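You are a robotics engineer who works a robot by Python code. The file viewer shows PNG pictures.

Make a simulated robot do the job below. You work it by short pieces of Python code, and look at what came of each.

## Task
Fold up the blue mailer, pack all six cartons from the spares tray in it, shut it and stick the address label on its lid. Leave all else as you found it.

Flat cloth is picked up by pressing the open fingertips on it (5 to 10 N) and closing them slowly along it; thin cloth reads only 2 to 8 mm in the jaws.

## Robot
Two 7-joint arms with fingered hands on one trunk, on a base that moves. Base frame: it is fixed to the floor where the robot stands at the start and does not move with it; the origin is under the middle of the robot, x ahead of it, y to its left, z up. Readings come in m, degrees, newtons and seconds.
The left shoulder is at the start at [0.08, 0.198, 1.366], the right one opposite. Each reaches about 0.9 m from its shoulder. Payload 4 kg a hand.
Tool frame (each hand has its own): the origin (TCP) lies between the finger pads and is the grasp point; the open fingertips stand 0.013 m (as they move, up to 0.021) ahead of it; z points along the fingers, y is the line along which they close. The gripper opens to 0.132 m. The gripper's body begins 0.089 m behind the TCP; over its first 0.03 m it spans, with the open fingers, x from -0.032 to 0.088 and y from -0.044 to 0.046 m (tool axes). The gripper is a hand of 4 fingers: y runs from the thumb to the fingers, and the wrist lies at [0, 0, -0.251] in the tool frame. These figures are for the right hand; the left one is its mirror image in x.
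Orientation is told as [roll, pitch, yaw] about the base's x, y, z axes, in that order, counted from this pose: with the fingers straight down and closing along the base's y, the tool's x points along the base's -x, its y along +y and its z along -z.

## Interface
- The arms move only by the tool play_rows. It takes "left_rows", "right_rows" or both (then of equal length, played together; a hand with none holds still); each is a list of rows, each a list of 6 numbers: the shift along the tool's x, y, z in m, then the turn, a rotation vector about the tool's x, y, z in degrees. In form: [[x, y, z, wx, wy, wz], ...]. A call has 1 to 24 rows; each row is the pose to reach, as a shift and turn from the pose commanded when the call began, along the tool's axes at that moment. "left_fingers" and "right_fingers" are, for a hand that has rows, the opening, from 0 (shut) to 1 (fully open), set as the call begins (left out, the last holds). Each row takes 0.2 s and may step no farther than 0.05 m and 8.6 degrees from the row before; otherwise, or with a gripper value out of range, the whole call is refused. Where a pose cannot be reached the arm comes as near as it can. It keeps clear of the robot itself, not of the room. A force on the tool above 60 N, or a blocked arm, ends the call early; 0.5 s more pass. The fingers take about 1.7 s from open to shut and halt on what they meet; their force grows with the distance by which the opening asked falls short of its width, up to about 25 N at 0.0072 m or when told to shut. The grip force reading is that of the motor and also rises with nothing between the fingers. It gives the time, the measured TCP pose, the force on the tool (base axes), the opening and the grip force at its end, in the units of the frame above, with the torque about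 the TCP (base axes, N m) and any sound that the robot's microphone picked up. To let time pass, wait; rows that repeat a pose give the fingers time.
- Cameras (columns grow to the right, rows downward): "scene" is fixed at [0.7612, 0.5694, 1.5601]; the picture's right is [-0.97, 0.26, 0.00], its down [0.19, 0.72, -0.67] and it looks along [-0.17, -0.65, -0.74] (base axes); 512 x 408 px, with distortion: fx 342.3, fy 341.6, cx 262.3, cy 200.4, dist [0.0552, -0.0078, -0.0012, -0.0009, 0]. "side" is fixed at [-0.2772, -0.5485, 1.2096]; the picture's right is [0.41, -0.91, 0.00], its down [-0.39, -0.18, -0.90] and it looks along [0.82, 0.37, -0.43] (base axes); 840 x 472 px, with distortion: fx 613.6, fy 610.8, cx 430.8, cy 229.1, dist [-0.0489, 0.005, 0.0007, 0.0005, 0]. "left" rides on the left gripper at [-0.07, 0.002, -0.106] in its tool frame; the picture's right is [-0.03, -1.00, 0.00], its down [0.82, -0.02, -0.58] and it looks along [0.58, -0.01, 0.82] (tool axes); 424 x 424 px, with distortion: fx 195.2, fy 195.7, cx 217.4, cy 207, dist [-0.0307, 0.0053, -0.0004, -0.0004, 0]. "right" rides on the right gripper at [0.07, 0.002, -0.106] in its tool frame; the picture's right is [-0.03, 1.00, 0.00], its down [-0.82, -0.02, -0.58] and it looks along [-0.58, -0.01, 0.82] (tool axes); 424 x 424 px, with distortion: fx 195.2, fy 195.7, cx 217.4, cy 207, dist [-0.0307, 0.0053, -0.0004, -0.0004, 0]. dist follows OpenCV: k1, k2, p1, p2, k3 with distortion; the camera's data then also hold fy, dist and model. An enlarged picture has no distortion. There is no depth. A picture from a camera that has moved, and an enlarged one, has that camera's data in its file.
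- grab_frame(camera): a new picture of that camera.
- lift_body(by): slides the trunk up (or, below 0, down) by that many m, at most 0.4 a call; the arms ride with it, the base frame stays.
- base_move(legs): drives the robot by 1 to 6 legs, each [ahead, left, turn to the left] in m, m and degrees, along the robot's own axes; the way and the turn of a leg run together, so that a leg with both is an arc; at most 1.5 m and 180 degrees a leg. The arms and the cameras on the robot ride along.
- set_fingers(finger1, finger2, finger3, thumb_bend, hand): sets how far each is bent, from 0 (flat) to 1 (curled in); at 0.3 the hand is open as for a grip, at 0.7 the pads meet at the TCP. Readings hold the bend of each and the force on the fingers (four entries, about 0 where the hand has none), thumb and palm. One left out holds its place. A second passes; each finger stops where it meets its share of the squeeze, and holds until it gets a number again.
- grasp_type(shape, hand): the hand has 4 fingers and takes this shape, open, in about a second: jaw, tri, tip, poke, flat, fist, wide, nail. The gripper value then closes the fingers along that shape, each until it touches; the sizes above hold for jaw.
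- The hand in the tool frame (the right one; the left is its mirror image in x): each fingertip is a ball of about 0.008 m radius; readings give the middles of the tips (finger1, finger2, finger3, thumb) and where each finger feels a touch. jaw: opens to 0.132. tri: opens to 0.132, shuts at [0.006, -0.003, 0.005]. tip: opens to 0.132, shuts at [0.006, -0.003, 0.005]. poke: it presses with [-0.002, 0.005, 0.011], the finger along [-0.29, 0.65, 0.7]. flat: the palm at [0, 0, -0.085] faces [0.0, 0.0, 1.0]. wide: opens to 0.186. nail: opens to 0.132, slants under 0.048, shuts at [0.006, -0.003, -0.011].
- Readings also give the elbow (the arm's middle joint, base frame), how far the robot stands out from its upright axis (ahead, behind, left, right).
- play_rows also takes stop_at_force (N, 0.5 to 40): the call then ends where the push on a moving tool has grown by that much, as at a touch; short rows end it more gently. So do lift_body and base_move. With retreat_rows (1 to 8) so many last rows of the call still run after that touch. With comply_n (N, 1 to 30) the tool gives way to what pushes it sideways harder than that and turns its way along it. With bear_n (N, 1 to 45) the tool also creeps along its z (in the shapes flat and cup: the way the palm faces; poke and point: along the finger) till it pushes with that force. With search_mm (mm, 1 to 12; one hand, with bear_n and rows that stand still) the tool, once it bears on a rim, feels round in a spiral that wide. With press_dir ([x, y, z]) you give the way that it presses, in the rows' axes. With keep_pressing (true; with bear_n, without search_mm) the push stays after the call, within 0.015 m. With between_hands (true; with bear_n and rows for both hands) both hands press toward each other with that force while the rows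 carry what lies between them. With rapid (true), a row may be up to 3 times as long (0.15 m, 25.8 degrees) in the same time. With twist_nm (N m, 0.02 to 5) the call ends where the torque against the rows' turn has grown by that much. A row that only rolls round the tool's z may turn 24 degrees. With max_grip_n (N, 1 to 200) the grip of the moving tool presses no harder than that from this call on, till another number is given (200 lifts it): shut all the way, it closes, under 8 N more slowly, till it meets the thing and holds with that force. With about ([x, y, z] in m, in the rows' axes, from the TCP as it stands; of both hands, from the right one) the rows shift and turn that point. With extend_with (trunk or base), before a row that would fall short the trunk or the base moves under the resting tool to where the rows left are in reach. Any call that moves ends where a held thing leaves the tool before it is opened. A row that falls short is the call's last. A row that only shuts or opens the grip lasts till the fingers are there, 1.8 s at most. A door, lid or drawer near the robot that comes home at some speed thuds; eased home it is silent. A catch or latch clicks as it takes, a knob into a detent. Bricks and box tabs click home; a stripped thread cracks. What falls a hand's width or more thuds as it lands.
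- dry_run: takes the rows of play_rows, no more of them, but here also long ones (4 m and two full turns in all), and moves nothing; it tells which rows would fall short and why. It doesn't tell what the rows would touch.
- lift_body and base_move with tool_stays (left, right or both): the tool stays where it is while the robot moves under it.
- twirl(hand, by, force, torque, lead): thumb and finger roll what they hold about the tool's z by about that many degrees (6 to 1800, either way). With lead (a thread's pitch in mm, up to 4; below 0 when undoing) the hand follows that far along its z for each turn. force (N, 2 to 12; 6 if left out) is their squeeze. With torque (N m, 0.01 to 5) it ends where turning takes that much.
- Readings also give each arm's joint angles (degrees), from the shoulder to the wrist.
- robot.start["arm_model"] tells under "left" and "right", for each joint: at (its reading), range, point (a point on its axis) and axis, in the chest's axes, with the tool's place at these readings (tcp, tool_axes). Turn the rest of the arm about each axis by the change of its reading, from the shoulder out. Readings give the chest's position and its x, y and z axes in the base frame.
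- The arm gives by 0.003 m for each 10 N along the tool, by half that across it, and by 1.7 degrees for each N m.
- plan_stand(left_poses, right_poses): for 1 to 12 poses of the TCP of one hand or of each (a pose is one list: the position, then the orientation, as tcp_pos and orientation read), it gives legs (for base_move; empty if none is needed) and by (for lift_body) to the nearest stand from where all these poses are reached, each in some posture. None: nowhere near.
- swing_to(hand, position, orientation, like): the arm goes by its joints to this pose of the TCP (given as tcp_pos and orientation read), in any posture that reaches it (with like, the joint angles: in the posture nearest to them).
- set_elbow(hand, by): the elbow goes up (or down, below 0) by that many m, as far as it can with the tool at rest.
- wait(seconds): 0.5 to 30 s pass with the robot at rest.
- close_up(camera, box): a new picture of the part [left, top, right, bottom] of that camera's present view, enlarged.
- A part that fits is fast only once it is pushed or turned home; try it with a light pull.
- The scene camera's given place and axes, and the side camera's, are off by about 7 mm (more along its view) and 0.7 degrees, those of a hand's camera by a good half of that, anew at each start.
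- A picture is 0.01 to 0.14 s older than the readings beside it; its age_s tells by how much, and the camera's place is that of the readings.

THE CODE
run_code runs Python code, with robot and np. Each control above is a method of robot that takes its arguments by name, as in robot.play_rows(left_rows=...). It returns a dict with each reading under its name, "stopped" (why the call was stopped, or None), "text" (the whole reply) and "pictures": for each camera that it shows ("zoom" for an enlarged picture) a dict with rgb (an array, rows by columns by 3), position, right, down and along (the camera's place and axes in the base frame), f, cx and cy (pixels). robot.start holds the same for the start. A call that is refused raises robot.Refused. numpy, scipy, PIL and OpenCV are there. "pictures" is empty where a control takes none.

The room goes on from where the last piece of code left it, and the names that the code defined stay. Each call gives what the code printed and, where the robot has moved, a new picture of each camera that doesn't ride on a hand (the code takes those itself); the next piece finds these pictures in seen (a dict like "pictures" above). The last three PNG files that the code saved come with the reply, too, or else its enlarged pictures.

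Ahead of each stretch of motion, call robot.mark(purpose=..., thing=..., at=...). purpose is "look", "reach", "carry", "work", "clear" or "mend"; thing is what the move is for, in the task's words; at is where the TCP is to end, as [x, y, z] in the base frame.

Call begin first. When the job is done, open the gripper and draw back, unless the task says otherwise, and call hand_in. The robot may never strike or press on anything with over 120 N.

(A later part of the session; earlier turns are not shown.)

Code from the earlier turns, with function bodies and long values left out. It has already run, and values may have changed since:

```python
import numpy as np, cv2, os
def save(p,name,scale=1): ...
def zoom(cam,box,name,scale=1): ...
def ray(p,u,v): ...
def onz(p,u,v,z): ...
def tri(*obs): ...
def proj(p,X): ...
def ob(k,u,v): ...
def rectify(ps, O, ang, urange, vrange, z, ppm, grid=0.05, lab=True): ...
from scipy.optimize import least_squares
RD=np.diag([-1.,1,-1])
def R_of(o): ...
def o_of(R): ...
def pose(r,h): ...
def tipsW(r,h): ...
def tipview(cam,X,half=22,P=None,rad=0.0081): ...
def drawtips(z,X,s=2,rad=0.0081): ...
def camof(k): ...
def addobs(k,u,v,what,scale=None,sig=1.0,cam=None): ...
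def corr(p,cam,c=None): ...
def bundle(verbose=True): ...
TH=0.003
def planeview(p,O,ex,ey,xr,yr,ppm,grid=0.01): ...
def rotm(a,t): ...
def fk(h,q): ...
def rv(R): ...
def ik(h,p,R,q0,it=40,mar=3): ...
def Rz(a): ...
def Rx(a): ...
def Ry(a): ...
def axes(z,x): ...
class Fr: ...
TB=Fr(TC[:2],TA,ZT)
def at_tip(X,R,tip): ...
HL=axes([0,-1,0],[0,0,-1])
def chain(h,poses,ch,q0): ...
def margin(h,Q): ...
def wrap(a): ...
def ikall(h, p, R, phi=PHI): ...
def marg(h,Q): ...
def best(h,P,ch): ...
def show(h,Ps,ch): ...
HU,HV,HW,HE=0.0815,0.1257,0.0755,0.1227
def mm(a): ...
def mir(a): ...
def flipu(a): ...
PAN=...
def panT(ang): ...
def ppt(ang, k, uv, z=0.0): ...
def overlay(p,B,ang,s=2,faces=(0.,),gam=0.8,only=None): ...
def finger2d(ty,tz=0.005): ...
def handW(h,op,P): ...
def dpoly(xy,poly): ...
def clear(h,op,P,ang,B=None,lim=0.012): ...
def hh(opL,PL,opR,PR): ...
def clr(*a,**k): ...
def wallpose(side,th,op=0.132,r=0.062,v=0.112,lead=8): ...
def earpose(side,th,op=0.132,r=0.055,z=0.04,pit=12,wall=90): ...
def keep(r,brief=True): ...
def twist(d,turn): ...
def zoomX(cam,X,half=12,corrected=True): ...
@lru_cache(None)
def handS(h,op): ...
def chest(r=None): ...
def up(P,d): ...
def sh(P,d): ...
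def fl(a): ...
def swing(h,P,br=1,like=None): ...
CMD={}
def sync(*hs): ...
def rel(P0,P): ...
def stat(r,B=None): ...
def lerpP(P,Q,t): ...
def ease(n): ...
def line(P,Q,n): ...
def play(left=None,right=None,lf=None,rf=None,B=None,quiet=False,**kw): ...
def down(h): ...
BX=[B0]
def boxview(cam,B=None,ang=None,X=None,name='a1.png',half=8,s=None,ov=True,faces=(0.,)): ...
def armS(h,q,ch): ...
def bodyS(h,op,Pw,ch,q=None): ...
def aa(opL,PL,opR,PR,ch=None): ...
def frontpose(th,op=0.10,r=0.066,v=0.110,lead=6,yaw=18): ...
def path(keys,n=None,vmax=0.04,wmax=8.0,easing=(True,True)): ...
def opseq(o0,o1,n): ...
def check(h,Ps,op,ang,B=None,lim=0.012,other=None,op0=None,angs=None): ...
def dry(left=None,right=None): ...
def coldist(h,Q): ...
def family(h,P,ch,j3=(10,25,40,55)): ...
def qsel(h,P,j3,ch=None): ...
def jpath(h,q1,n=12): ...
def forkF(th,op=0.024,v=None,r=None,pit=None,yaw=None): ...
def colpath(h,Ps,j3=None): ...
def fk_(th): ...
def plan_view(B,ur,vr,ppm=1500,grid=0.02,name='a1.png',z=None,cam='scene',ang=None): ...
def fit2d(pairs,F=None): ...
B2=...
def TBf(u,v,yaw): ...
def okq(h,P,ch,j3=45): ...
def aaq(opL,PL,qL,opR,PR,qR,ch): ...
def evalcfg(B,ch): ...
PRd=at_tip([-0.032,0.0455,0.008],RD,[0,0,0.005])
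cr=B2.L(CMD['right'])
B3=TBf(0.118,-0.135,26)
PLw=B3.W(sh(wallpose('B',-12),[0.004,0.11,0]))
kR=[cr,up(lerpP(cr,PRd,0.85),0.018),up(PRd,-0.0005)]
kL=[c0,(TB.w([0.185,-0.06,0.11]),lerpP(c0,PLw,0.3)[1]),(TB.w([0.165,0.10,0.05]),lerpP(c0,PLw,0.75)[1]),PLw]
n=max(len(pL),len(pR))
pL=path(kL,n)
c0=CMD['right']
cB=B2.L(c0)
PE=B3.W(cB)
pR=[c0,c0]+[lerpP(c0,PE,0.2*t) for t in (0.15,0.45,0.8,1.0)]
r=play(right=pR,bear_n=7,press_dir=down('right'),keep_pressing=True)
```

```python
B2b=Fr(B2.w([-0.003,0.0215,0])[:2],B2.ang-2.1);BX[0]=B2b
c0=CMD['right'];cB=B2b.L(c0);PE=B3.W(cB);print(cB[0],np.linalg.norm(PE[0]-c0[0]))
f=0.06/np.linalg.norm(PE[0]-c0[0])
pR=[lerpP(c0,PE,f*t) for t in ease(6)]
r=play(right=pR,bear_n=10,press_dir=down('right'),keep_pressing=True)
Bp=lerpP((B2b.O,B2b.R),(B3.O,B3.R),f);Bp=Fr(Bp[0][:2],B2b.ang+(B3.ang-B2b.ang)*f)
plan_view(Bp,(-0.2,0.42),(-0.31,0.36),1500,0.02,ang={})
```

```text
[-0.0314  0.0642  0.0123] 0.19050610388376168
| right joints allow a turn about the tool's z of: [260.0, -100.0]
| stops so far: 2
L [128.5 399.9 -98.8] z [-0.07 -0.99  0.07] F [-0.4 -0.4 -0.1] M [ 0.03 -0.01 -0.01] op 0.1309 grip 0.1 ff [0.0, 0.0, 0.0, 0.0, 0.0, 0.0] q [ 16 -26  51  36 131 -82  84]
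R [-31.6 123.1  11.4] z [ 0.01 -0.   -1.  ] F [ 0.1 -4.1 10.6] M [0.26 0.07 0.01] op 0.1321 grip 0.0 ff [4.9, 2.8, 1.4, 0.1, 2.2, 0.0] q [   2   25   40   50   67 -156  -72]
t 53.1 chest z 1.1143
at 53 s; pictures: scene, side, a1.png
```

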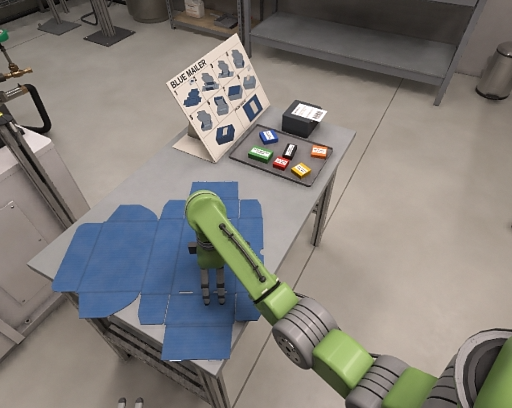

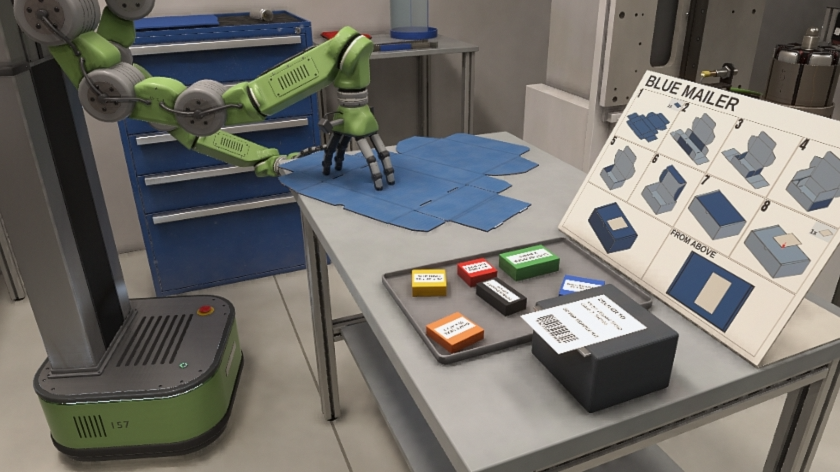

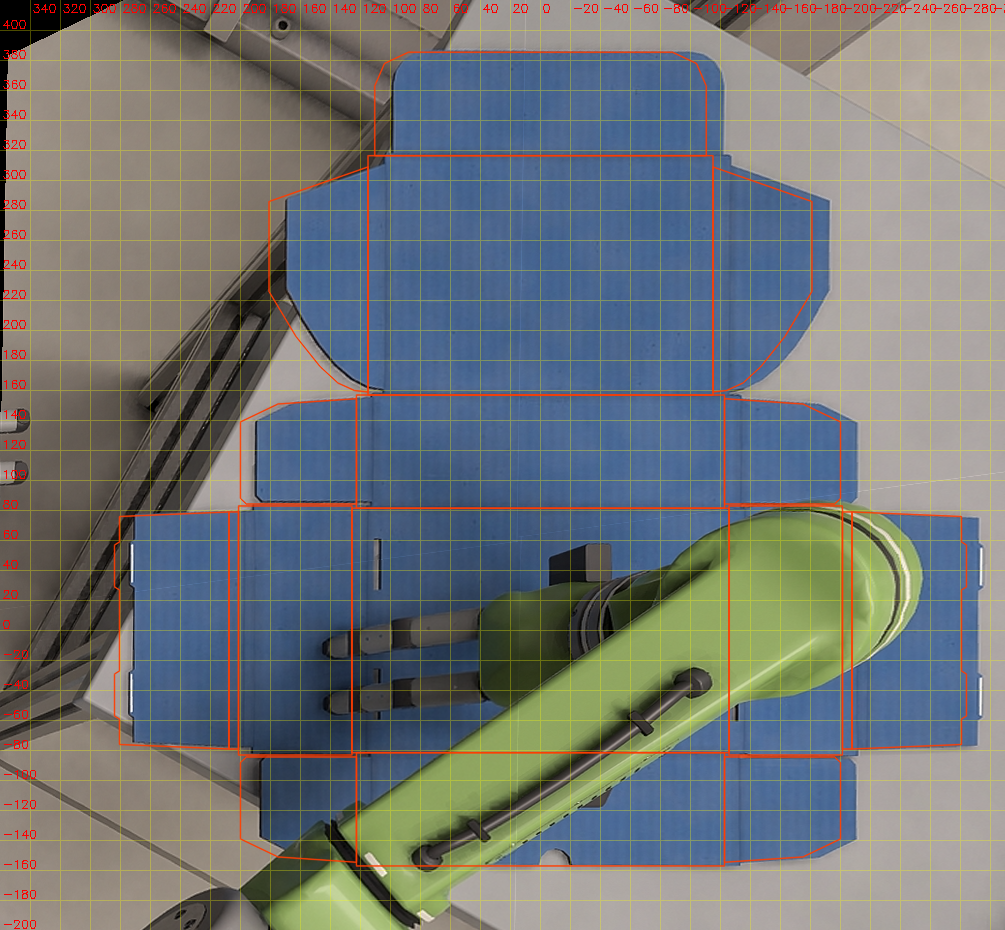

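```python
Bc=Fr(Bp.w([0,-0.0105,0])[:2],Bp.ang-0.2);BX[0]=Bc
c0=CMD['right'];cB=Bc.L(c0);print(cB[0],TB.l(Bc.O),Bc.ang-TB.ang)
Pn=(np.array([-0.025,-0.002,0.0118]),RD)
pR=path([c0,Bc.W((np.array([-0.031,0.066,0.021]),RD)),Bc.W((np.array([-0.026,0.006,0.021]),RD)),Bc.W(Pn)],6)
B3=TBf(0.103,-0.112,12)
PE=B3.W(sh(Pn,[0,0.014,0]))
print(best('right',Bc.W(Pn),chest())[0],family('right',PE,chest(),(55,70,85)),clr('left',.132,B3.L(CMD['left']),{},B3,0.05))
robot.mark(purpose='mend',thing='blue mailer: set the pads on the middle of its floor',at=fl(pR[-1][0]))
r=play(right=pR)
```

```text
[-0.0305  0.0735  0.0114] [ 0.1938 -0.2522  0.003 ] 28.845489678903405
[27.6838 27.6838] J3=67 J2=0 m=0 col=162 | J3=69 J2=-1 m=4 col=160 | J3=85 J2=-5 m=9 col=149 {'eBL': (24.6, 'f-1-1.3'), 'oL': (15.9, 'f+1-1.3'), 'sL': (12.7, 'f+1-1.3'), 'iL': (11.0, 'f+1-1.3')}
| right joints allow a turn about the tool's z of: [270.0, -80.0]
| stops so far: 2
L [121.7 355.4 -98.4] z [-0.04 -1.    0.07] F [-0.3  0.2 -1. ] M [-0.    0.02  0.  ] op 0.1309 grip 0.1 ff [0.1, 0.0, 0.0, 0.0, 0.1, 0.0] q [ 16 -26  50  35 132 -82  83]
R [-26.2  -0.   12.7] z [-0.01 -0.01 -1.  ] F [-0.8  3.8  9.7] M [-0.13  0.01  0.03] op 0.1321 grip 0.2 ff [2.1, 1.7, 3.5, 0.0, 2.5, 0.0] q [   6   45   23   39   51 -137  -90]
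t 54.8 chest z 1.1174
at 55 s; pictures: scene, side
```

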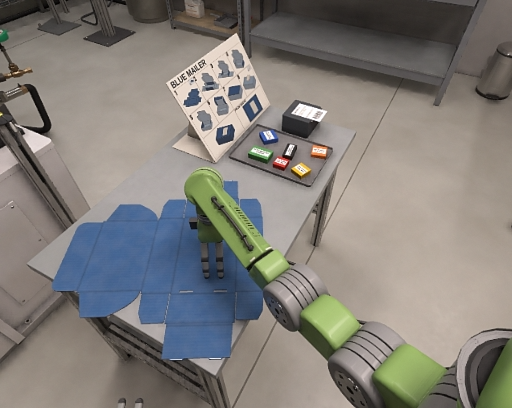

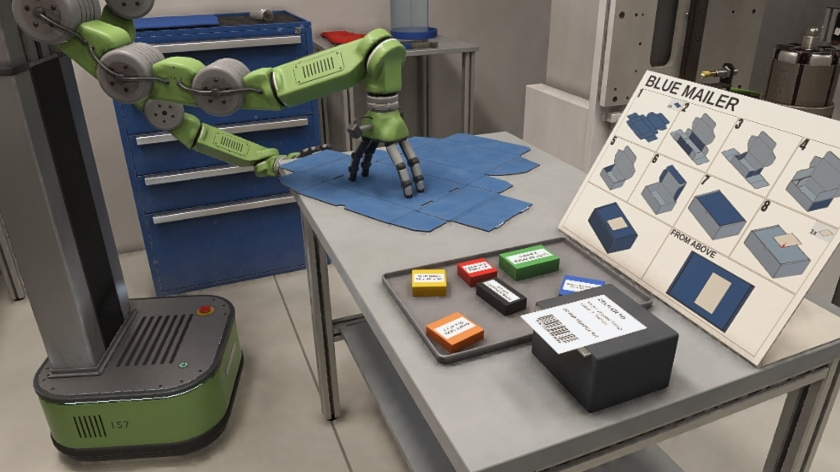

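```python
PLw=B3.W(sh(wallpose('B',-14),[0.008,0.05,-0.003]));print(best('left',PLw,chest())[0],clr('left',.132,B3.L(PLw),{},B3,0.04))
robot.mark(purpose='reach',thing='blue mailer, back wall',at=fl(PLw[0]))
r=play(left=path([CMD['left'],PLw]),quiet=True)
sync('right');c0=CMD['right'];PE=(np.array([PE[0][0],PE[0][1],c0[0][2]]),PE[1])
robot.mark(purpose='work',thing='blue mailer: slide its flaps over the table edges',at=fl(PE[0]))
r=play(right=line(c0,PE,11),bear_n=11,press_dir=down('right'),keep_pressing=True,B=B3)
plan_view(B3,(-0.2,0.42),(-0.31,0.36),1500,0.02,ang={})
```

```text
[25.9179 25.9179] {'B': (37.3, 'f+1-1.3'), 'eBL': (14.7, 'f+1-1.3'), 'oL': (28.2, 'f+1-1.3'), 'sL': (34.6, 'f+1-1.1'), 'iL': (36.1, 'f+1-1.1'), 'dL': (33.0, 'f-1-1.3')}
| left joints allow a turn about the tool's z of: [270.0, -80.0]
| stops so far: 2
| right joints allow a turn about the tool's z of: [230.0, -130.0]
| stops so far: 2
L [ 121.8  163.5 -102. ] z [ 0.01 -1.    0.08] F [-0.3 -0.4  0.9] M [-0.01 -0.03  0.01] op 0.1309 grip 0.0 ff [0.0, 0.0, 0.0, 0.0, 0.0, 0.0] q [ 13  10  29  17 132 -95  88]
R [-23.1  12.   12.1] z [ 0.  0. -1.] F [ 1.6 -3.6 11.3] M [ 0.11 -0.04 -0.01] op 0.1318 grip 0.1 ff [2.9, 3.6, 2.1, 0.1, 2.7, 0.0] q [  -8   -2   72   46   67 -155  -45]
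t 58.7 chest z 1.1169
at 59 s; pictures: scene, side, a1.png
```

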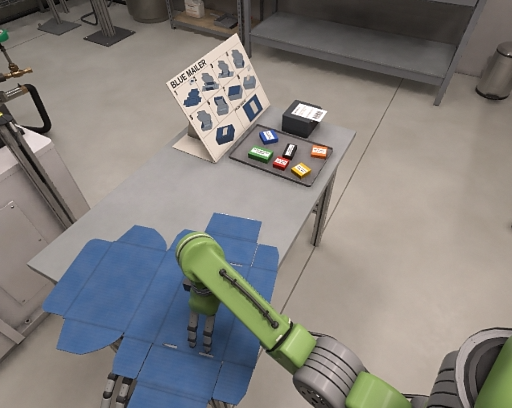

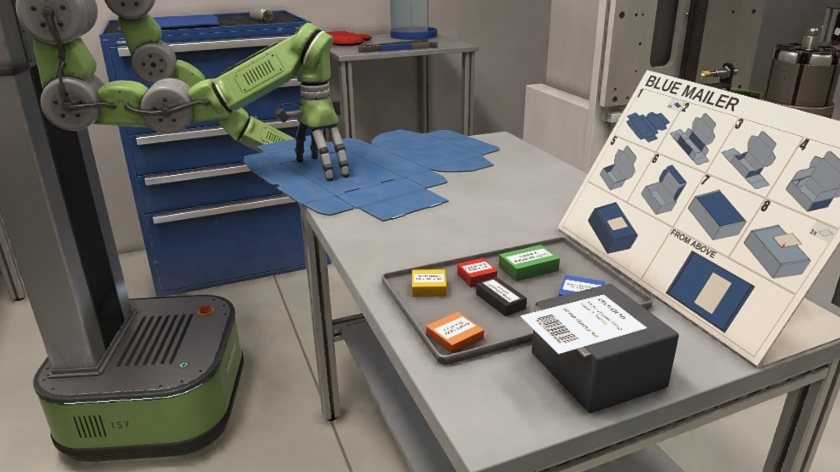

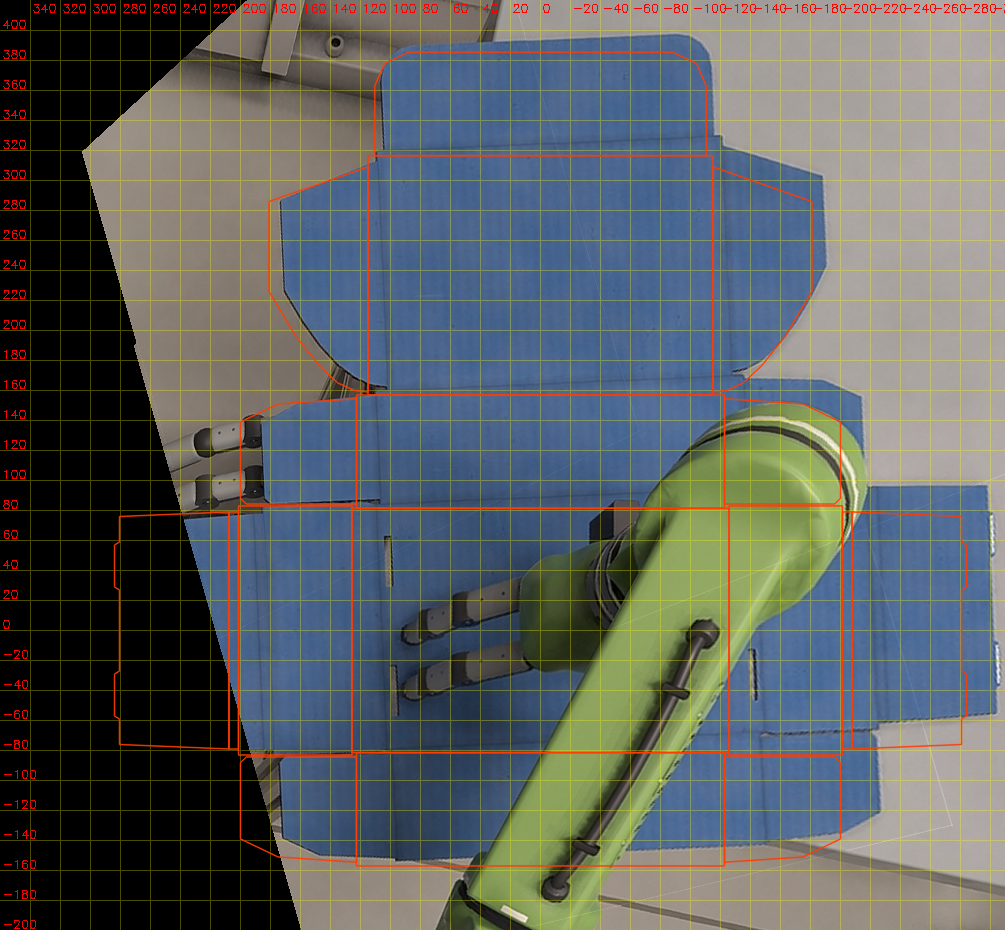

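```python
from scipy.ndimage import map_coordinates, gaussian_filter
def blueness(p):
    if '_b' not in p:
        a=p['rgb'].astype(float);p['_b']=gaussian_filter(np.clip((a[...,2]-a[...,0])/(a[...,2]+a[...,0]+25)/0.16,0,1),0.6)
    return p['_b']
FREE={}
for k,(par,poly,hp,ax) in PAN.items():
    E=[];cen=poly.mean(0)
    for a_,b_ in zip(poly,np.roll(poly,-1,0)):
        L=np.linalg.norm(b_-a_)
        if L<0.012: continue
        t=(b_-a_)/L;nrm=np.array([t[1],-t[0]]);nrm*=np.sign(nrm@((a_+b_)/2-cen))
        for s_ in np.arange(0.004,L-0.003,0.008):
            x=a_+t*s_;o=x+nrm*0.006
            if all(dpoly(o[None],PAN[j][1])[0]>0.002 for j in PAN) and not (k=='F' and abs(x[1])<0.014): E.append(np.r_[x,nrm])
    FREE[k]=np.array(E).reshape(-1,4)
def edgefit(pics,B,ang,free=(),pose_free=True,panels=None,gates=(0.012,0.006,0.003,0.002),verbose=True):
    ang=dict(ang);panels=panels or [k for k in PAN if len(FREE[k])]
    def unpack(x):
        Bx=Fr(B.O[:2]+x[:2],B.ang+np.degrees(x[2])) if pose_free else B;a=dict(ang)
        for i,k in enumerate(free): a[k]=ang.get(k,0)+np.degrees(x[3+i])
        return Bx,a
    def pts_(x,p,faces,off=0):
        Bx,a=unpack(x);T=panT(a);o=[]
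        for k in panels:
            R,t=T[k];E=FREE[k];o.append(Bx.w(np.c_[E[:,:2]+off*E[:,2:],np.full(len(E),faces[k])]@R.T+t))
        return np.concatenate(o)
    x=np.zeros(3+len(free));lab=np.concatenate([[k]*len(FREE[k]) for k in panels])
    tang=lambda x,p,faces:None
    for g in gates:
        M=[];Bx,a=unpack(x);T=panT(a)
        for p in pics:
            faces={k:(0. if (Bx.l(p['position'])-T[k][1])@T[k][0][:,2]>0 else -TH) for k in panels}
            X=pts_(x,p,faces);q=proj(p,X)
            Tn=np.concatenate([Bx.R@T[k][0]@np.c_[-FREE[k][:,3],FREE[k][:,2],np.zeros(len(FREE[k]))].T for k in panels],1).T
            tq=proj(p,X+Tn*0.001)-q;nq=np.c_[tq[:,1],-tq[:,0]];nq/=np.linalg.norm(nq,axis=1)[:,None]+1e-9
            nq*=np.sign(((proj(p,pts_(x,p,faces,0.001))-q)*nq).sum(1))[:,None]
            dep=(X-p['position'])@p['along'];sc=p['f']/np.maximum(dep,0.02);S=np.linspace(-1,1,81)[None]*np.maximum(g*sc,3)[:,None]
            Q=q[:,None]+S[...,None]*nq[:,None];b=map_coordinates(blueness(p),[Q[...,1],Q[...,0]],order=1,cval=np.nan)
            cr=(b[:,:-1]>0.5)&(b[:,1:]<=0.5);ok=(cr.sum(1)==1)&np.isfinite(b).all(1)&(dep>0.03);i=cr.argmax(1);ii=np.arange(len(i))
            with np.errstate(all='ignore'): s_=S[ii,i]+(S[ii,i+1]-S[ii,i])*(b[ii,i]-0.5)/(b[ii,i]-b[ii,i+1])
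            M.append((p,faces,ok,q+s_[:,None]*nq,nq,sc))
        def f(x): return np.concatenate([(((proj(p,pts_(x,p,fa))-tq)*nq).sum(1)/sc)[ok]/0.0006 for p,fa,ok,tq,nq,sc in M]+[x[:2]/0.02,x[2:]/0.3])
        s=least_squares(f,x,loss='cauchy',f_scale=1.5 if g<0.005 else 5,x_scale=0.01);x=s.x
    Bx,a=unpack(x)
    if verbose:
        res=f(x)[:-len(x)]*0.6;ll=np.concatenate([lab[m[2]] for m in M]);sd=np.sqrt(np.diag(np.linalg.inv(s.jac.T@s.jac)))
        print('shift',(B.l(Bx.O)[:2]*1000).round(1),'yaw',round(Bx.ang-B.ang,2),{k:(round(a[k],1),round(np.degrees(sd[3+i]),1)) for i,k in enumerate(free)},'| n',{k:int(((ll==k)&(abs(res)<1)).sum()) for k in panels},'med',np.median(np.abs(res)).round(2))
    return Bx,a
B4=Fr(B3.w([0.008,-0.02,0])[:2],B3.ang+2.4);ANG={}
z1=boxview('scene',B4);z2=boxview('side',B4,name='a2.png')
B4,ANG=edgefit([z1,z2],B4,ANG,free=('eFL',));BX[0]=B4;print(TB.l(B4.O),B4.ang-TB.ang)
save(overlay(z1,B4,ANG,2),'a1.png');save(overlay(z2,B4,ANG,1.5),'a2.png')
zl=corr(robot.grab_frame(camera='left')['pictures']['left'],'left');save(overlay(zl,B4,ANG,2.5,faces=(-TH,)),'a3.png')
```

```text
shift [0.8 0.6] yaw 0.08 {'eFL': (np.float64(6.2), np.float64(0.6))} | n {'F': 45, 'eBL': 24, 'eBR': 26, 'eFL': 20, 'eFR': 24, 'iL': 20, 'iR': 51, 'lid': 1, 'dL': 35, 'dR': 38, 'tuck': 70} med 0.43
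[ 0.1156 -0.1291  0.003 ] 14.48322637389455
at 59 s; pictures: a1.png, a2.png, a3.png
```

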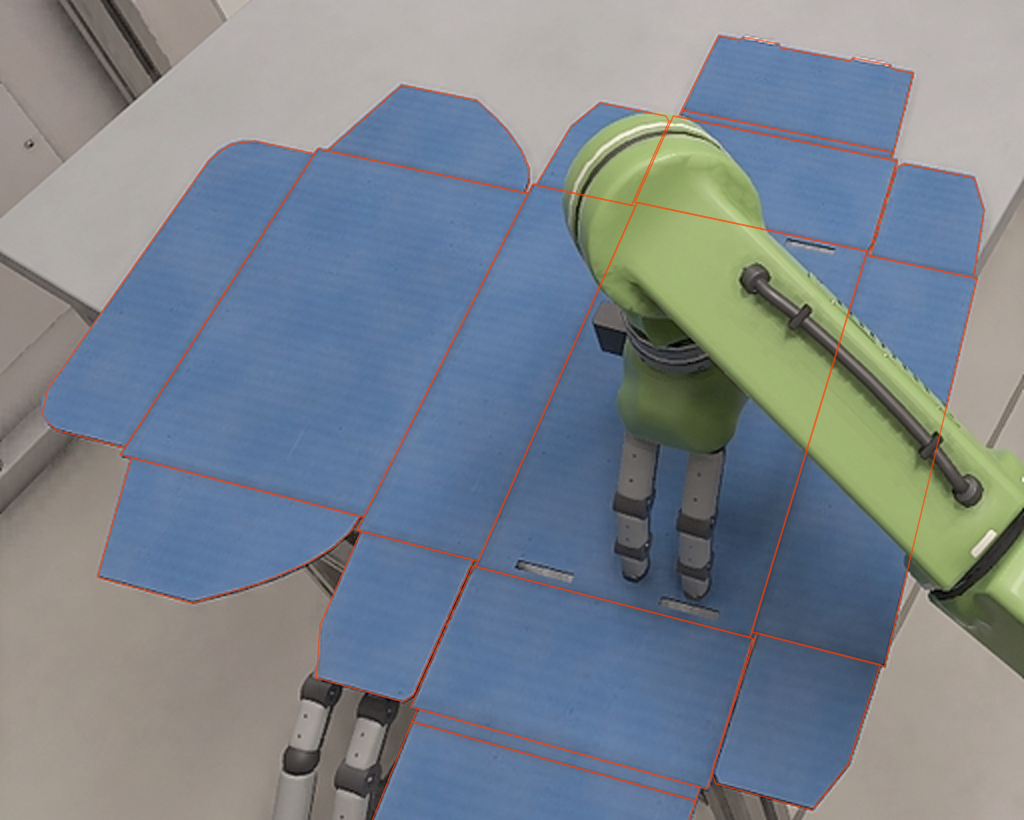

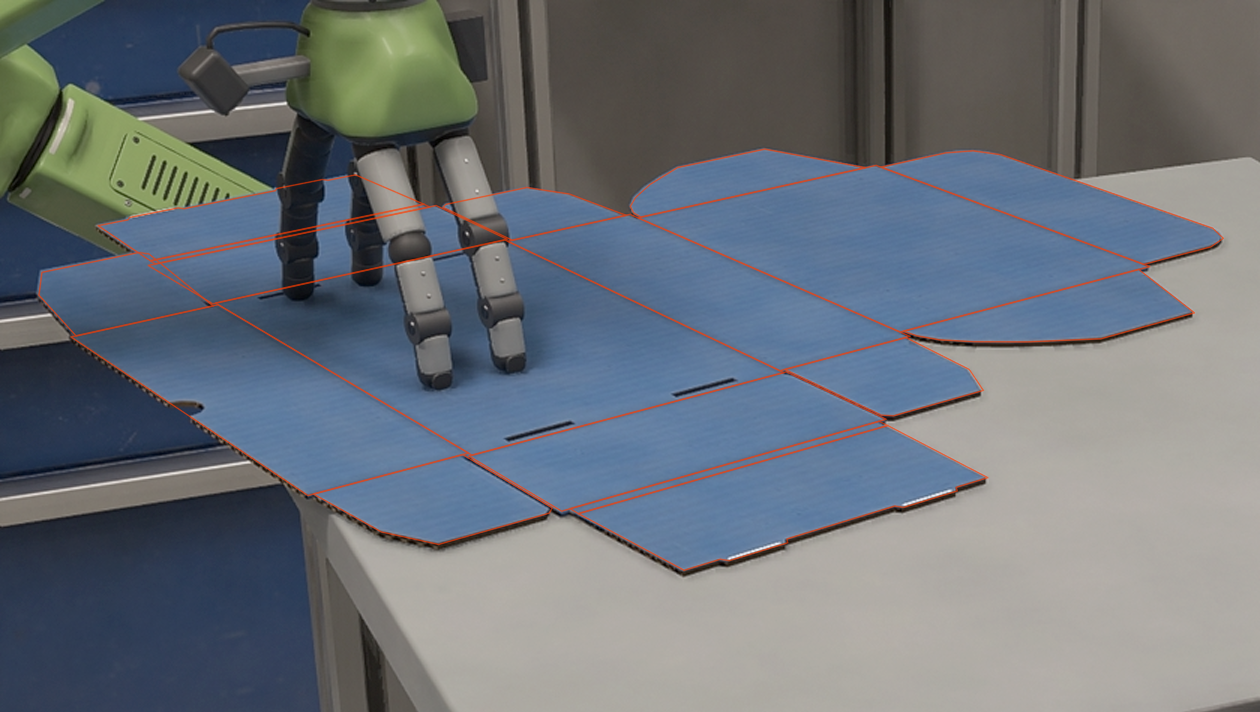

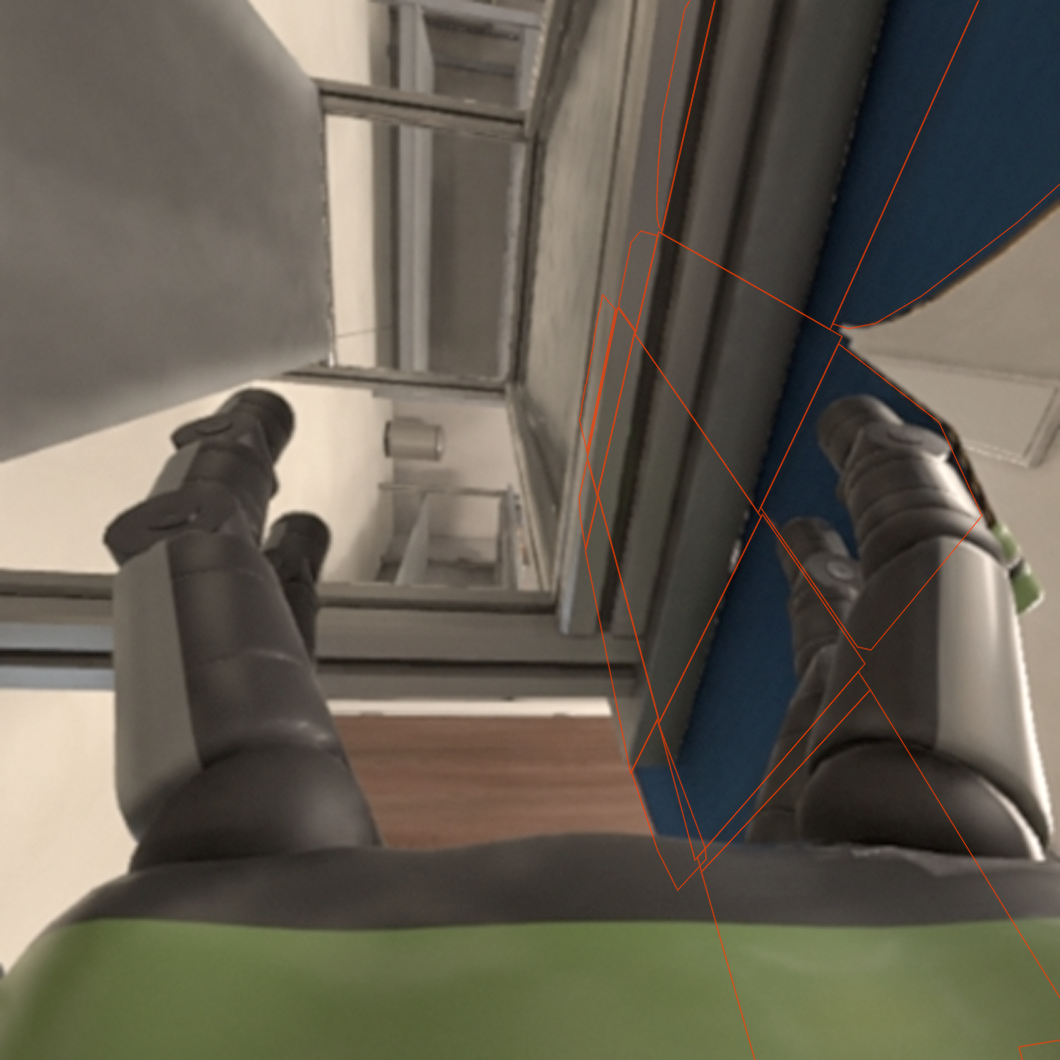

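```python
def wallpose2(side,th,op=0.132,r=0.062,v=0.1135,lag=None,tilt=4):
    lag=np.interp(th,[0,90,140],[8,10,25]) if lag is None else lag
    roll=th-lag;ty=op/2+0.008;sg=1 if side=='B' else -1
    R=Ry(sg*(90-roll))@Rz(-sg*tilt)@HL
    X=ppt({side:th},side,[sg*(HU+r),v],-TH-0.009)[0]
    return at_tip(X,R,[0.018,-sg*ty,0.005])
for th in [-8,0,15,45,90,125,140]:
    P=wallpose2('B',th);print(th,P[0],clr('left',.132,P,{'B':max(th,0)},B4),family('left',B4.W(P),chest(),(25,45)))
ths=[-1,3,8,14,20,26,32,38,42.5,45,45,45]
pin=path([CMD['left'],B4.W(sh(wallpose2('B',-8),[0,0.006,0])),B4.W(wallpose2('B',-4))],easing=(True,False),vmax=0.02)
pL=pin+[B4.W(wallpose2('B',t)) for t in ths]
check('left',pL,0.132,None,B4,0.012,(0.132,CMD['right']),angs=[{}]*len(pin)+[{'B':max(t,0)} for t in ths]);dry(pL)
```

```text
-8 [ 0.1383  0.1133 -0.0968] {'B': (9.3, 'f+1-1.3'), 'eBL': (10.1, 'f+1-1.2'), 'table': (-12.2, 'f+1+1.3')} J3=24 J2=22 m=1 col=224 | J3=24 J2=22 m=1 col=224
0 [ 0.151   0.1133 -0.088 ] {'B': (0.8, 'f+1-1.3'), 'eBL': (1.6, 'f+1-1.2'), 'lid': (5.8, 'f-1-1.3'), 'dL': (5.9, 'f-1-1.3'), 'table': (-6.6, 'f+1+1.3')} J3=21 J2=26 m=0 col=236 | J3=21 J2=26 m=0 col=236
15 [ 0.1706  0.1133 -0.0672] {'B': (0.8, 'f+1-1.3'), 'eBL': (1.6, 'f+1-1.2'), 'lid': (6.0, 'f-1-1.3'), 'dL': (6.1, 'f-1-1.3'), 'table': (3.0, 'f+1+1.3')} J3=20 J2=29 m=1 col=243 | J3=20 J2=29 m=1 col=243
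45 [ 0.1909  0.1133 -0.0145] {'B': (0.8, 'f+1-1.3'), 'eBL': (1.6, 'f+1-1.2'), 'lid': (6.4, 'f-1-1.3'), 'dL': (6.5, 'f-1-1.3')} J3=25 J2=21 m=21 col=222 | J3=35 J2=23 m=0 col=228
90 [0.1682 0.1133 0.0653] {'B': (0.8, 'f+1-1.3'), 'eBL': (1.6, 'f+1-1.2'), 'lid': (7.1, 'f-1-1.3'), 'dL': (7.1, 'f-1-1.3')} J3=25 J2=10 m=37 col=194 | J3=43 J2=4 m=38 col=176
125 [0.1218 0.1133 0.0913] {'B': (0.8, 'f+1-1.3'), 'eBL': (1.6, 'f+1-1.2'), 'lid': (8.0, 'f+1-1.3'), 'dL': (9.8, 'f+1-1.3')} J3=25 J2=3 m=37 col=172 | J3=46 J2=-6 m=48 col=146
140 [0.1004 0.1133 0.0941] {'B': (0.8, 'f+1-1.3'), 'eBL': (1.5, 'f+1-1.2'), 'lid': (8.0, 'f+1-1.3'), 'dL': (9.8, 'f+1-1.3')} J3=27 J2=-1 m=39 col=160 | J3=44 J2=-9 m=50 col=138
left 17 rows; step [0.017 5.867] margin 19 (7, array([  6.,  25.,  13.,  21., 131., -84.,  80.])) 
   clear {'B': (0.8, 'f+1-1.3', 6), 'eBL': (1.6, 'f+1-1.2', 6), 'table': (-9.4, 'f+1+1.3', 4), 'lid': (5.9, 'f-1-1.3', 6), 'dL': (5.9, 'f-1-1.3', 6)} 
   arms (125, 'f+1-1.3', 'f-1+1.3', 0)
DRY: every row is in reach
left fingertips at the last pose, as now bent (base frame): [[1.063, 0.129, 0.698], [1.037, 0.142, 0.677], [0.966, 0.193, 0.796], [0.991, 0.179, 0.818]]
at 59 s; pictures: scene, side
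```

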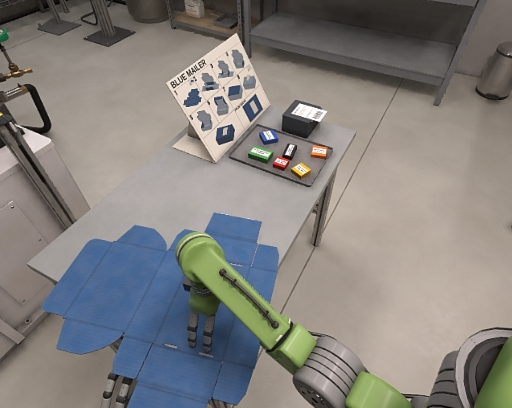

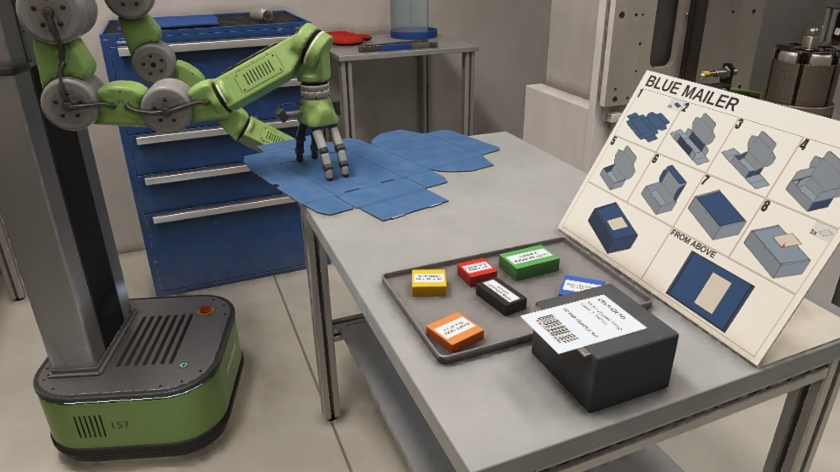

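```python
def sdbox(x,c,hf): q=np.abs(x-c)-hf;return np.linalg.norm(np.maximum(q,0),axis=1)+np.minimum(q.max(1),0)
def clear(h,op,P,ang,B=None,lim=0.012):
    X,r_,N=handW(h,op,P);T=panT(ang);out={}
    for k in PAN:
        R,t=T[k];x=(X-t)@R;d=np.hypot(dpoly(x[:,:2],PAN[k][1]),np.maximum(np.abs(x[:,2]+TH/2)-TH/2,0))-r_
        if d.min()<lim: out[k]=(round(d.min()*1000,1),str(N[d.argmin()]))
    if B is not None:
        x=TB.l(B.w(X));d=np.minimum.reduce([sdbox(x,[0.3,-0.498,-0.016],[0.301,0.499,0.016]),sdbox(x,[0.3,-0.498,-0.05],[0.29,0.488,0.035]),sdbox(x,[0.035,-0.035,-0.3],[0.025,0.025,0.3])])-r_
        if d.min()<lim: out['table']=(round(d.min()*1000,1),str(N[d.argmin()]))
    return out
check('left',pL,0.132,None,B4,0.012,None,angs=[{}]*len(pin)+[{'B':max(t,0)} for t in ths])
pRh=[up(CMD['right'],-0.001*min(i+1,3)) for i in range(len(pL))]
robot.mark(purpose='work',thing='blue mailer: fold the back wall up',at=fl(pL[-1][0]))
r=play(pL,pRh);ANG['B']=45
z1=boxview('scene');z2=boxview('side',name='a2.png')
```

```text
left 17 rows; step [0.017 5.867] margin 19 (7, array([  6.,  25.,  13.,  21., 131., -84.,  80.])) 
   clear {'B': (0.8, 'f+1-1.3', 6), 'eBL': (1.6, 'f+1-1.2', 6), 'lid': (5.9, 'f-1-1.3', 6), 'table': (7.3, 'f+1-1.3', 4), 'dL': (5.9, 'f-1-1.3', 6)} 
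   arms (999,)
| left joints allow a turn about the tool's z of: [230.0, -120.0]
| right joints allow a turn about the tool's z of: [230.0, -130.0]
| stops so far: 2
L [192.5 114.4 -15. ] z [-0.04 -1.    0.06] F [ 3.7  0.6 -4.7] M [ 0.01 -0.12 -0.05] op 0.1315 grip 0.1 ff [0.1, 0.1, 4.7, 0.0, 0.6, 0.0] q [  8  22  22  29 125 -85  58]
R [-30.5  33.2  12.3] z [ 0. -0. -1.] F [-0.8 -3.6 18.9] M [0.1  0.01 0.02] op 0.1316 grip 0.0 ff [5.6, 4.8, 4.4, 0.0, 3.5, 0.0] q [  -8   -3   75   44   65 -154  -46]
t 62.5 chest z 1.1152
at 63 s; pictures: scene, side, a1.png, a2.png
```

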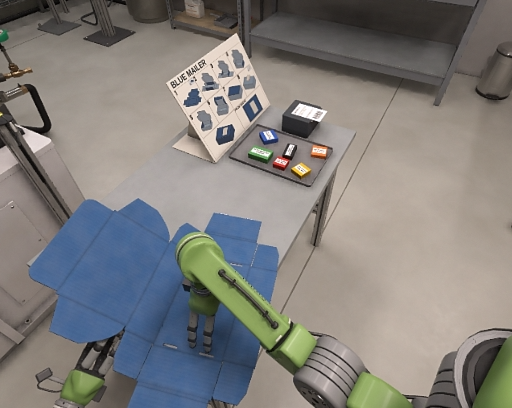

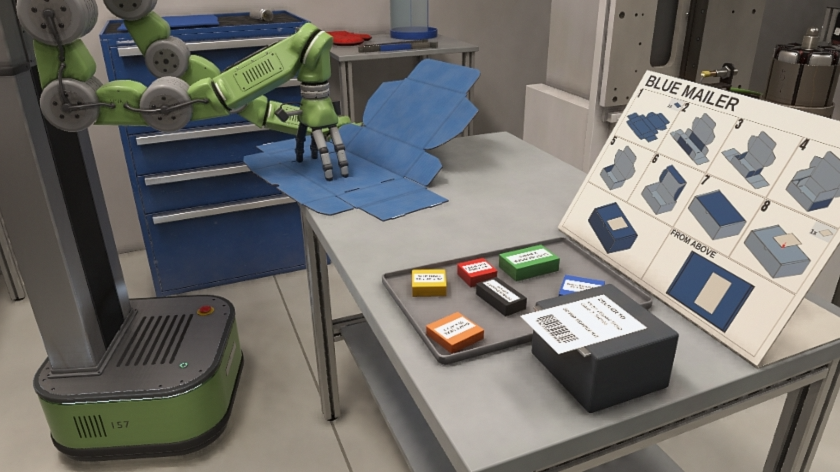

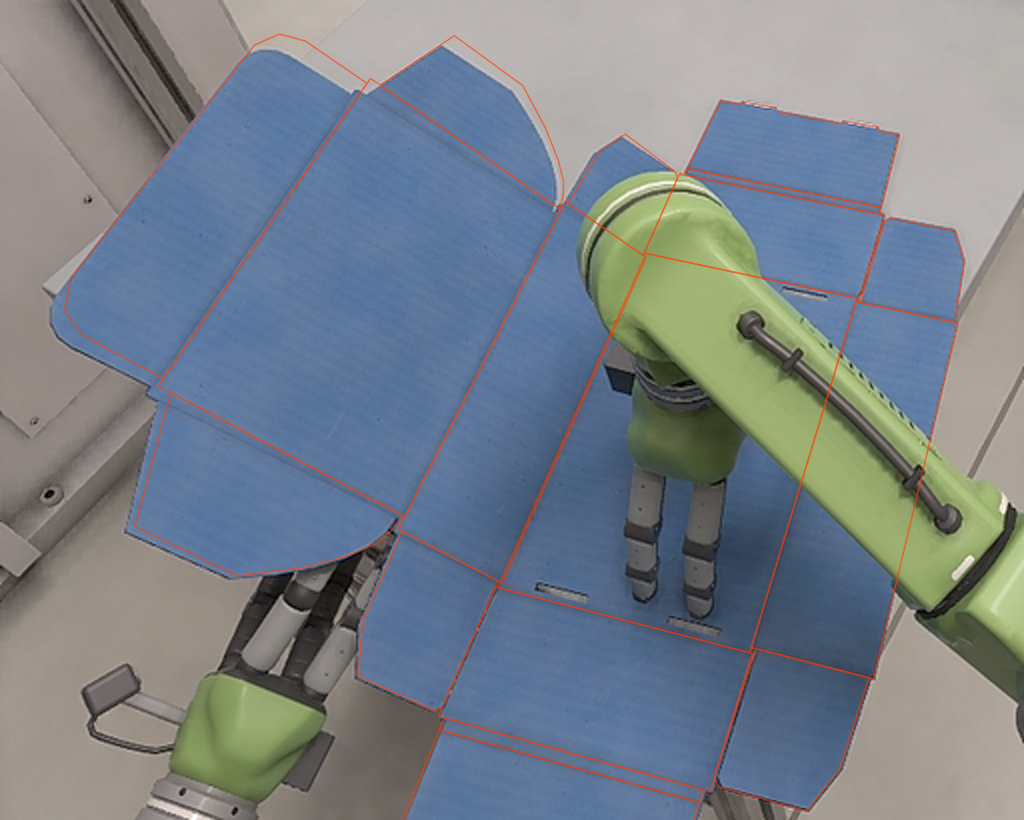

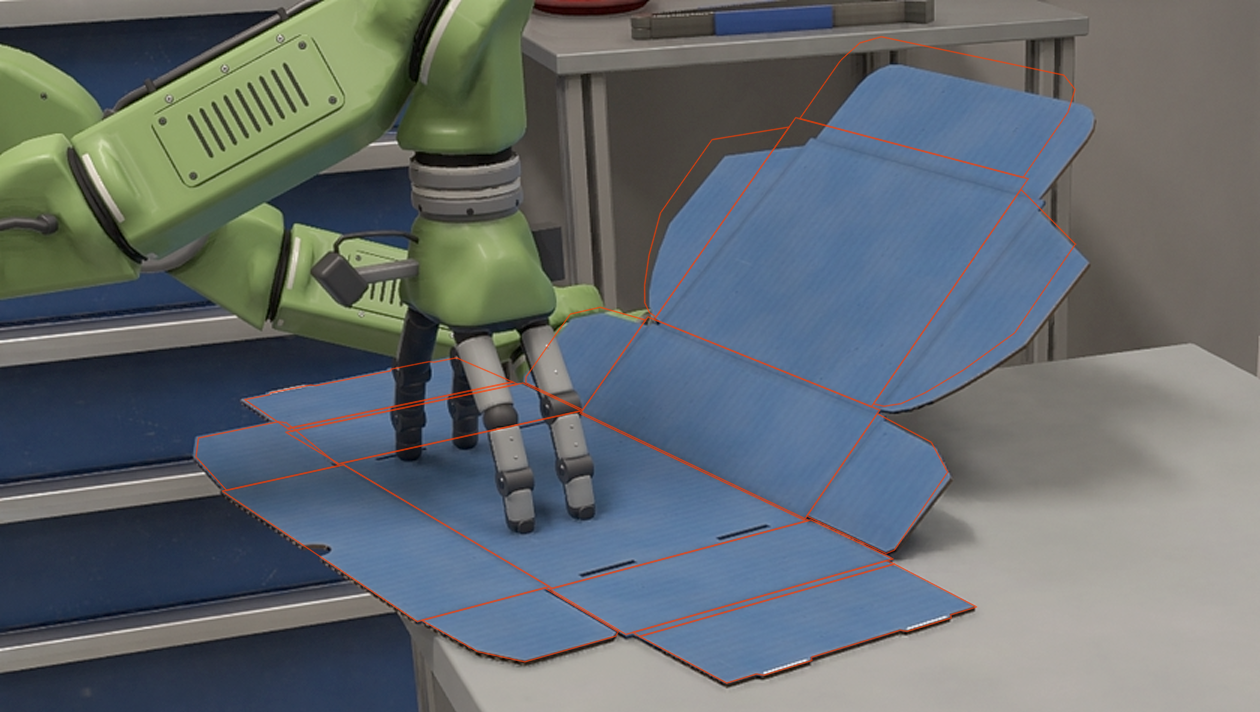

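```python
ANG.update(B=44,lid=-4)
Bx,ANG=edgefit([z1,z2],B4,ANG,free=('B','lid','tuck','dL','dR','eBL','eBR','iL','F'))
def areaM(k,u0):
    p=PAN[k][1];x,y=p.T;x1,y1=np.roll(x,-1),np.roll(y,-1);cr=x*y1-x1*y;A=cr.sum()/2;return abs(A),((x+x1)*cr).sum()/(6*A)-u0
print('area',sum(areaM(k,0)[0] for k in PAN),'first moment about lid crease',sum(np.prod(areaM(k,.157)) for k in('lid','dL','dR','tuck')),'about back',sum(np.prod(areaM(k,.0815)) for k in('lid','dL','dR','tuck','B','eBL','eBR')))
```

```text
shift [-0.2  0.3] yaw 0.25 {'B': (np.float64(40.2), np.float64(0.3)), 'lid': (np.float64(0.4), np.float64(0.5)), 'tuck': (np.float64(-1.4), np.float64(0.4)), 'dL': (np.float64(0.8), np.float64(0.3)), 'dR': (np.float64(0.4), np.float64(0.3)), 'eBL': (np.float64(0.2), np.float64(0.4)), 'eBR': (np.float64(0.7), np.float64(0.3)), 'iL': (np.float64(-0.3), np.float64(0.6)), 'F': (np.float64(0.0), np.float64(0.1))} | n {'F': 44, 'eBL': 25, 'eBR': 26, 'eFL': 18, 'eFR': 24, 'iL': 11, 'iR': 51, 'lid': 2, 'dL': 32, 'dR': 42, 'tuck': 67} med 0.36
area 0.21534434000000002 first moment about lid crease 0.0070490596249999996 about back 0.013158104932999999
at 63 s; pictures: none, as the robot has not moved
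```

```python
def pivot(P,B,lean,row=0.018):
    # roll the hand on its front fingertips (ball radius 8 mm) toward the box front
    p,R=B.L(P);c=p+R@np.array([row,0,0.005]);Q=Ry(-lean)
    return B.W((c+np.array([-0.008*np.radians(lean),0,0])+Q@(p-c),Q@R))
ths=[48,54,61,68,75,82,89,96,102,108,113,118,121,123,123,123]
leans=[0,0,0,1,3,7,12,17,22,26,29,30,30,30,30,30]
R0_=CMD['right'];pL=[B4.W(wallpose2('B',t)) for t in ths];pR=[pivot(R0_,B4,l) for l in leans]
check('left',pL,0.132,None,B4,0.012,(0.132,pR),angs=[{'B':t-3} for t in ths]);check('right',pR,0.132,None,B4,0.03,None,angs=[{'B':t-3} for t in ths]);print(colpath('right',pR,65));dry(pL,pR)
```

```text
left 16 rows; step [0.013 6.844] margin 30 (0, array([  8.,  21.,  22.,  32., 123., -85.,  57.])) 
   clear {'B': (-2.4, 'f+1-1.3', 0), 'eBL': (-1.6, 'f+1-1.2', 0), 'lid': (1.4, 'f-1-1.3', 0), 'dL': (1.5, 'f-1-1.3', 0)} 
   arms (66, 'f+1-1.3', 'f-1+1.3', 13)
right 16 rows; step [0.002 5.   ] margin 15 (4, array([  -7.,   -6.,   75.,   47.,   62., -149.,  -50.])) 
   clear {'base': (-5.9, 'f+1-1.3', 10), 'F': (15.1, 'f+1-1.2', 11), 'oL': (10.5, 'f+1+1.3', 0), 'table': (-2.9, 'f+1-1.3', 10), 'eFL': (27.8, 'f+1+1.2', 11)} 
   arms (999,)
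[163, 163, 163, 162, 157, 148, 139, 128, 116, 109, 102, 101, 101, 101, 101, 101]
DRY: every row is in reach
left fingertips at the last pose, as now bent (base frame): [[1.013, 0.156, 0.886], [1.02, 0.152, 0.851], [0.899, 0.227, 0.818], [0.89, 0.233, 0.853]]
right fingertips at the last pose, as now bent (base frame): [[0.799, 0.275, 0.762], [0.826, 0.259, 0.779], [0.752, 0.131, 0.776], [0.724, 0.148, 0.758]]
at 63 s; pictures: scene, side
```

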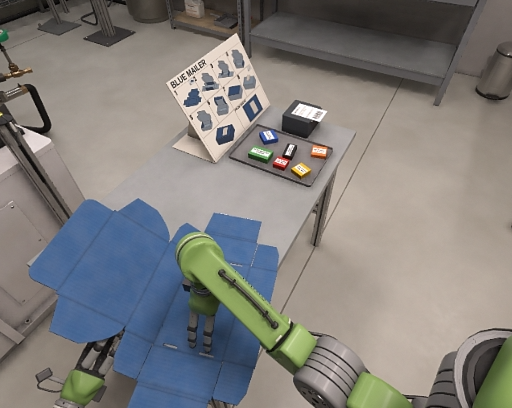

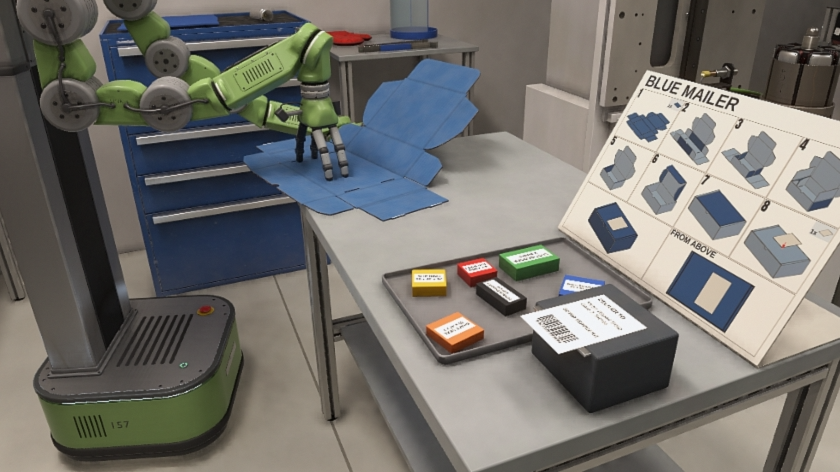

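```python
r=play(pL,pR);ANG={'B':118,'eFL':6}
z1=boxview('scene');z2=boxview('side',name='a2.png')
Bx,A_=edgefit([z1,z2],B4,ANG,free=('B','lid'))
```

```text
| left joints allow a turn about the tool's z of: [200.0, -160.0]
| right joints allow a turn about the tool's z of: [250.0, -110.0]
| stops so far: 2
L [125.1 115.2  94.2] z [-0.07 -1.   -0.01] F [2.5 1.6 0.9] M [ 0.05  0.01 -0.11] op 0.1299 grip 0.0 ff [0.0, 0.1, 3.2, 0.1, 0.1, 0.0] q [  5  -2  38  65 108 -81  22]
R [-40.3  34.7  22.3] z [ 0.5  -0.02 -0.87] F [-0.5  1.6 17.5] M [-0.6   0.29  0.02] op 0.131 grip 0.1 ff [4.8, 0.0, 0.1, 0.0, 12.4, 0.0] q [   1  -27   67   84   56 -120  -74]
t 66.1 chest z 1.1179
shift [-1.7  1.5] yaw 0.91 {'B': (np.float64(118.4), np.float64(0.1)), 'lid': (np.float64(-0.1), np.float64(0.2))} | n {'F': 40, 'eBL': 21, 'eBR': 21, 'eFL': 17, 'eFR': 18, 'iL': 11, 'iR': 48, 'lid': 0, 'dL': 30, 'dR': 37, 'tuck': 56} med 0.54
at 66 s; pictures: scene, side, a1.png, a2.png
```

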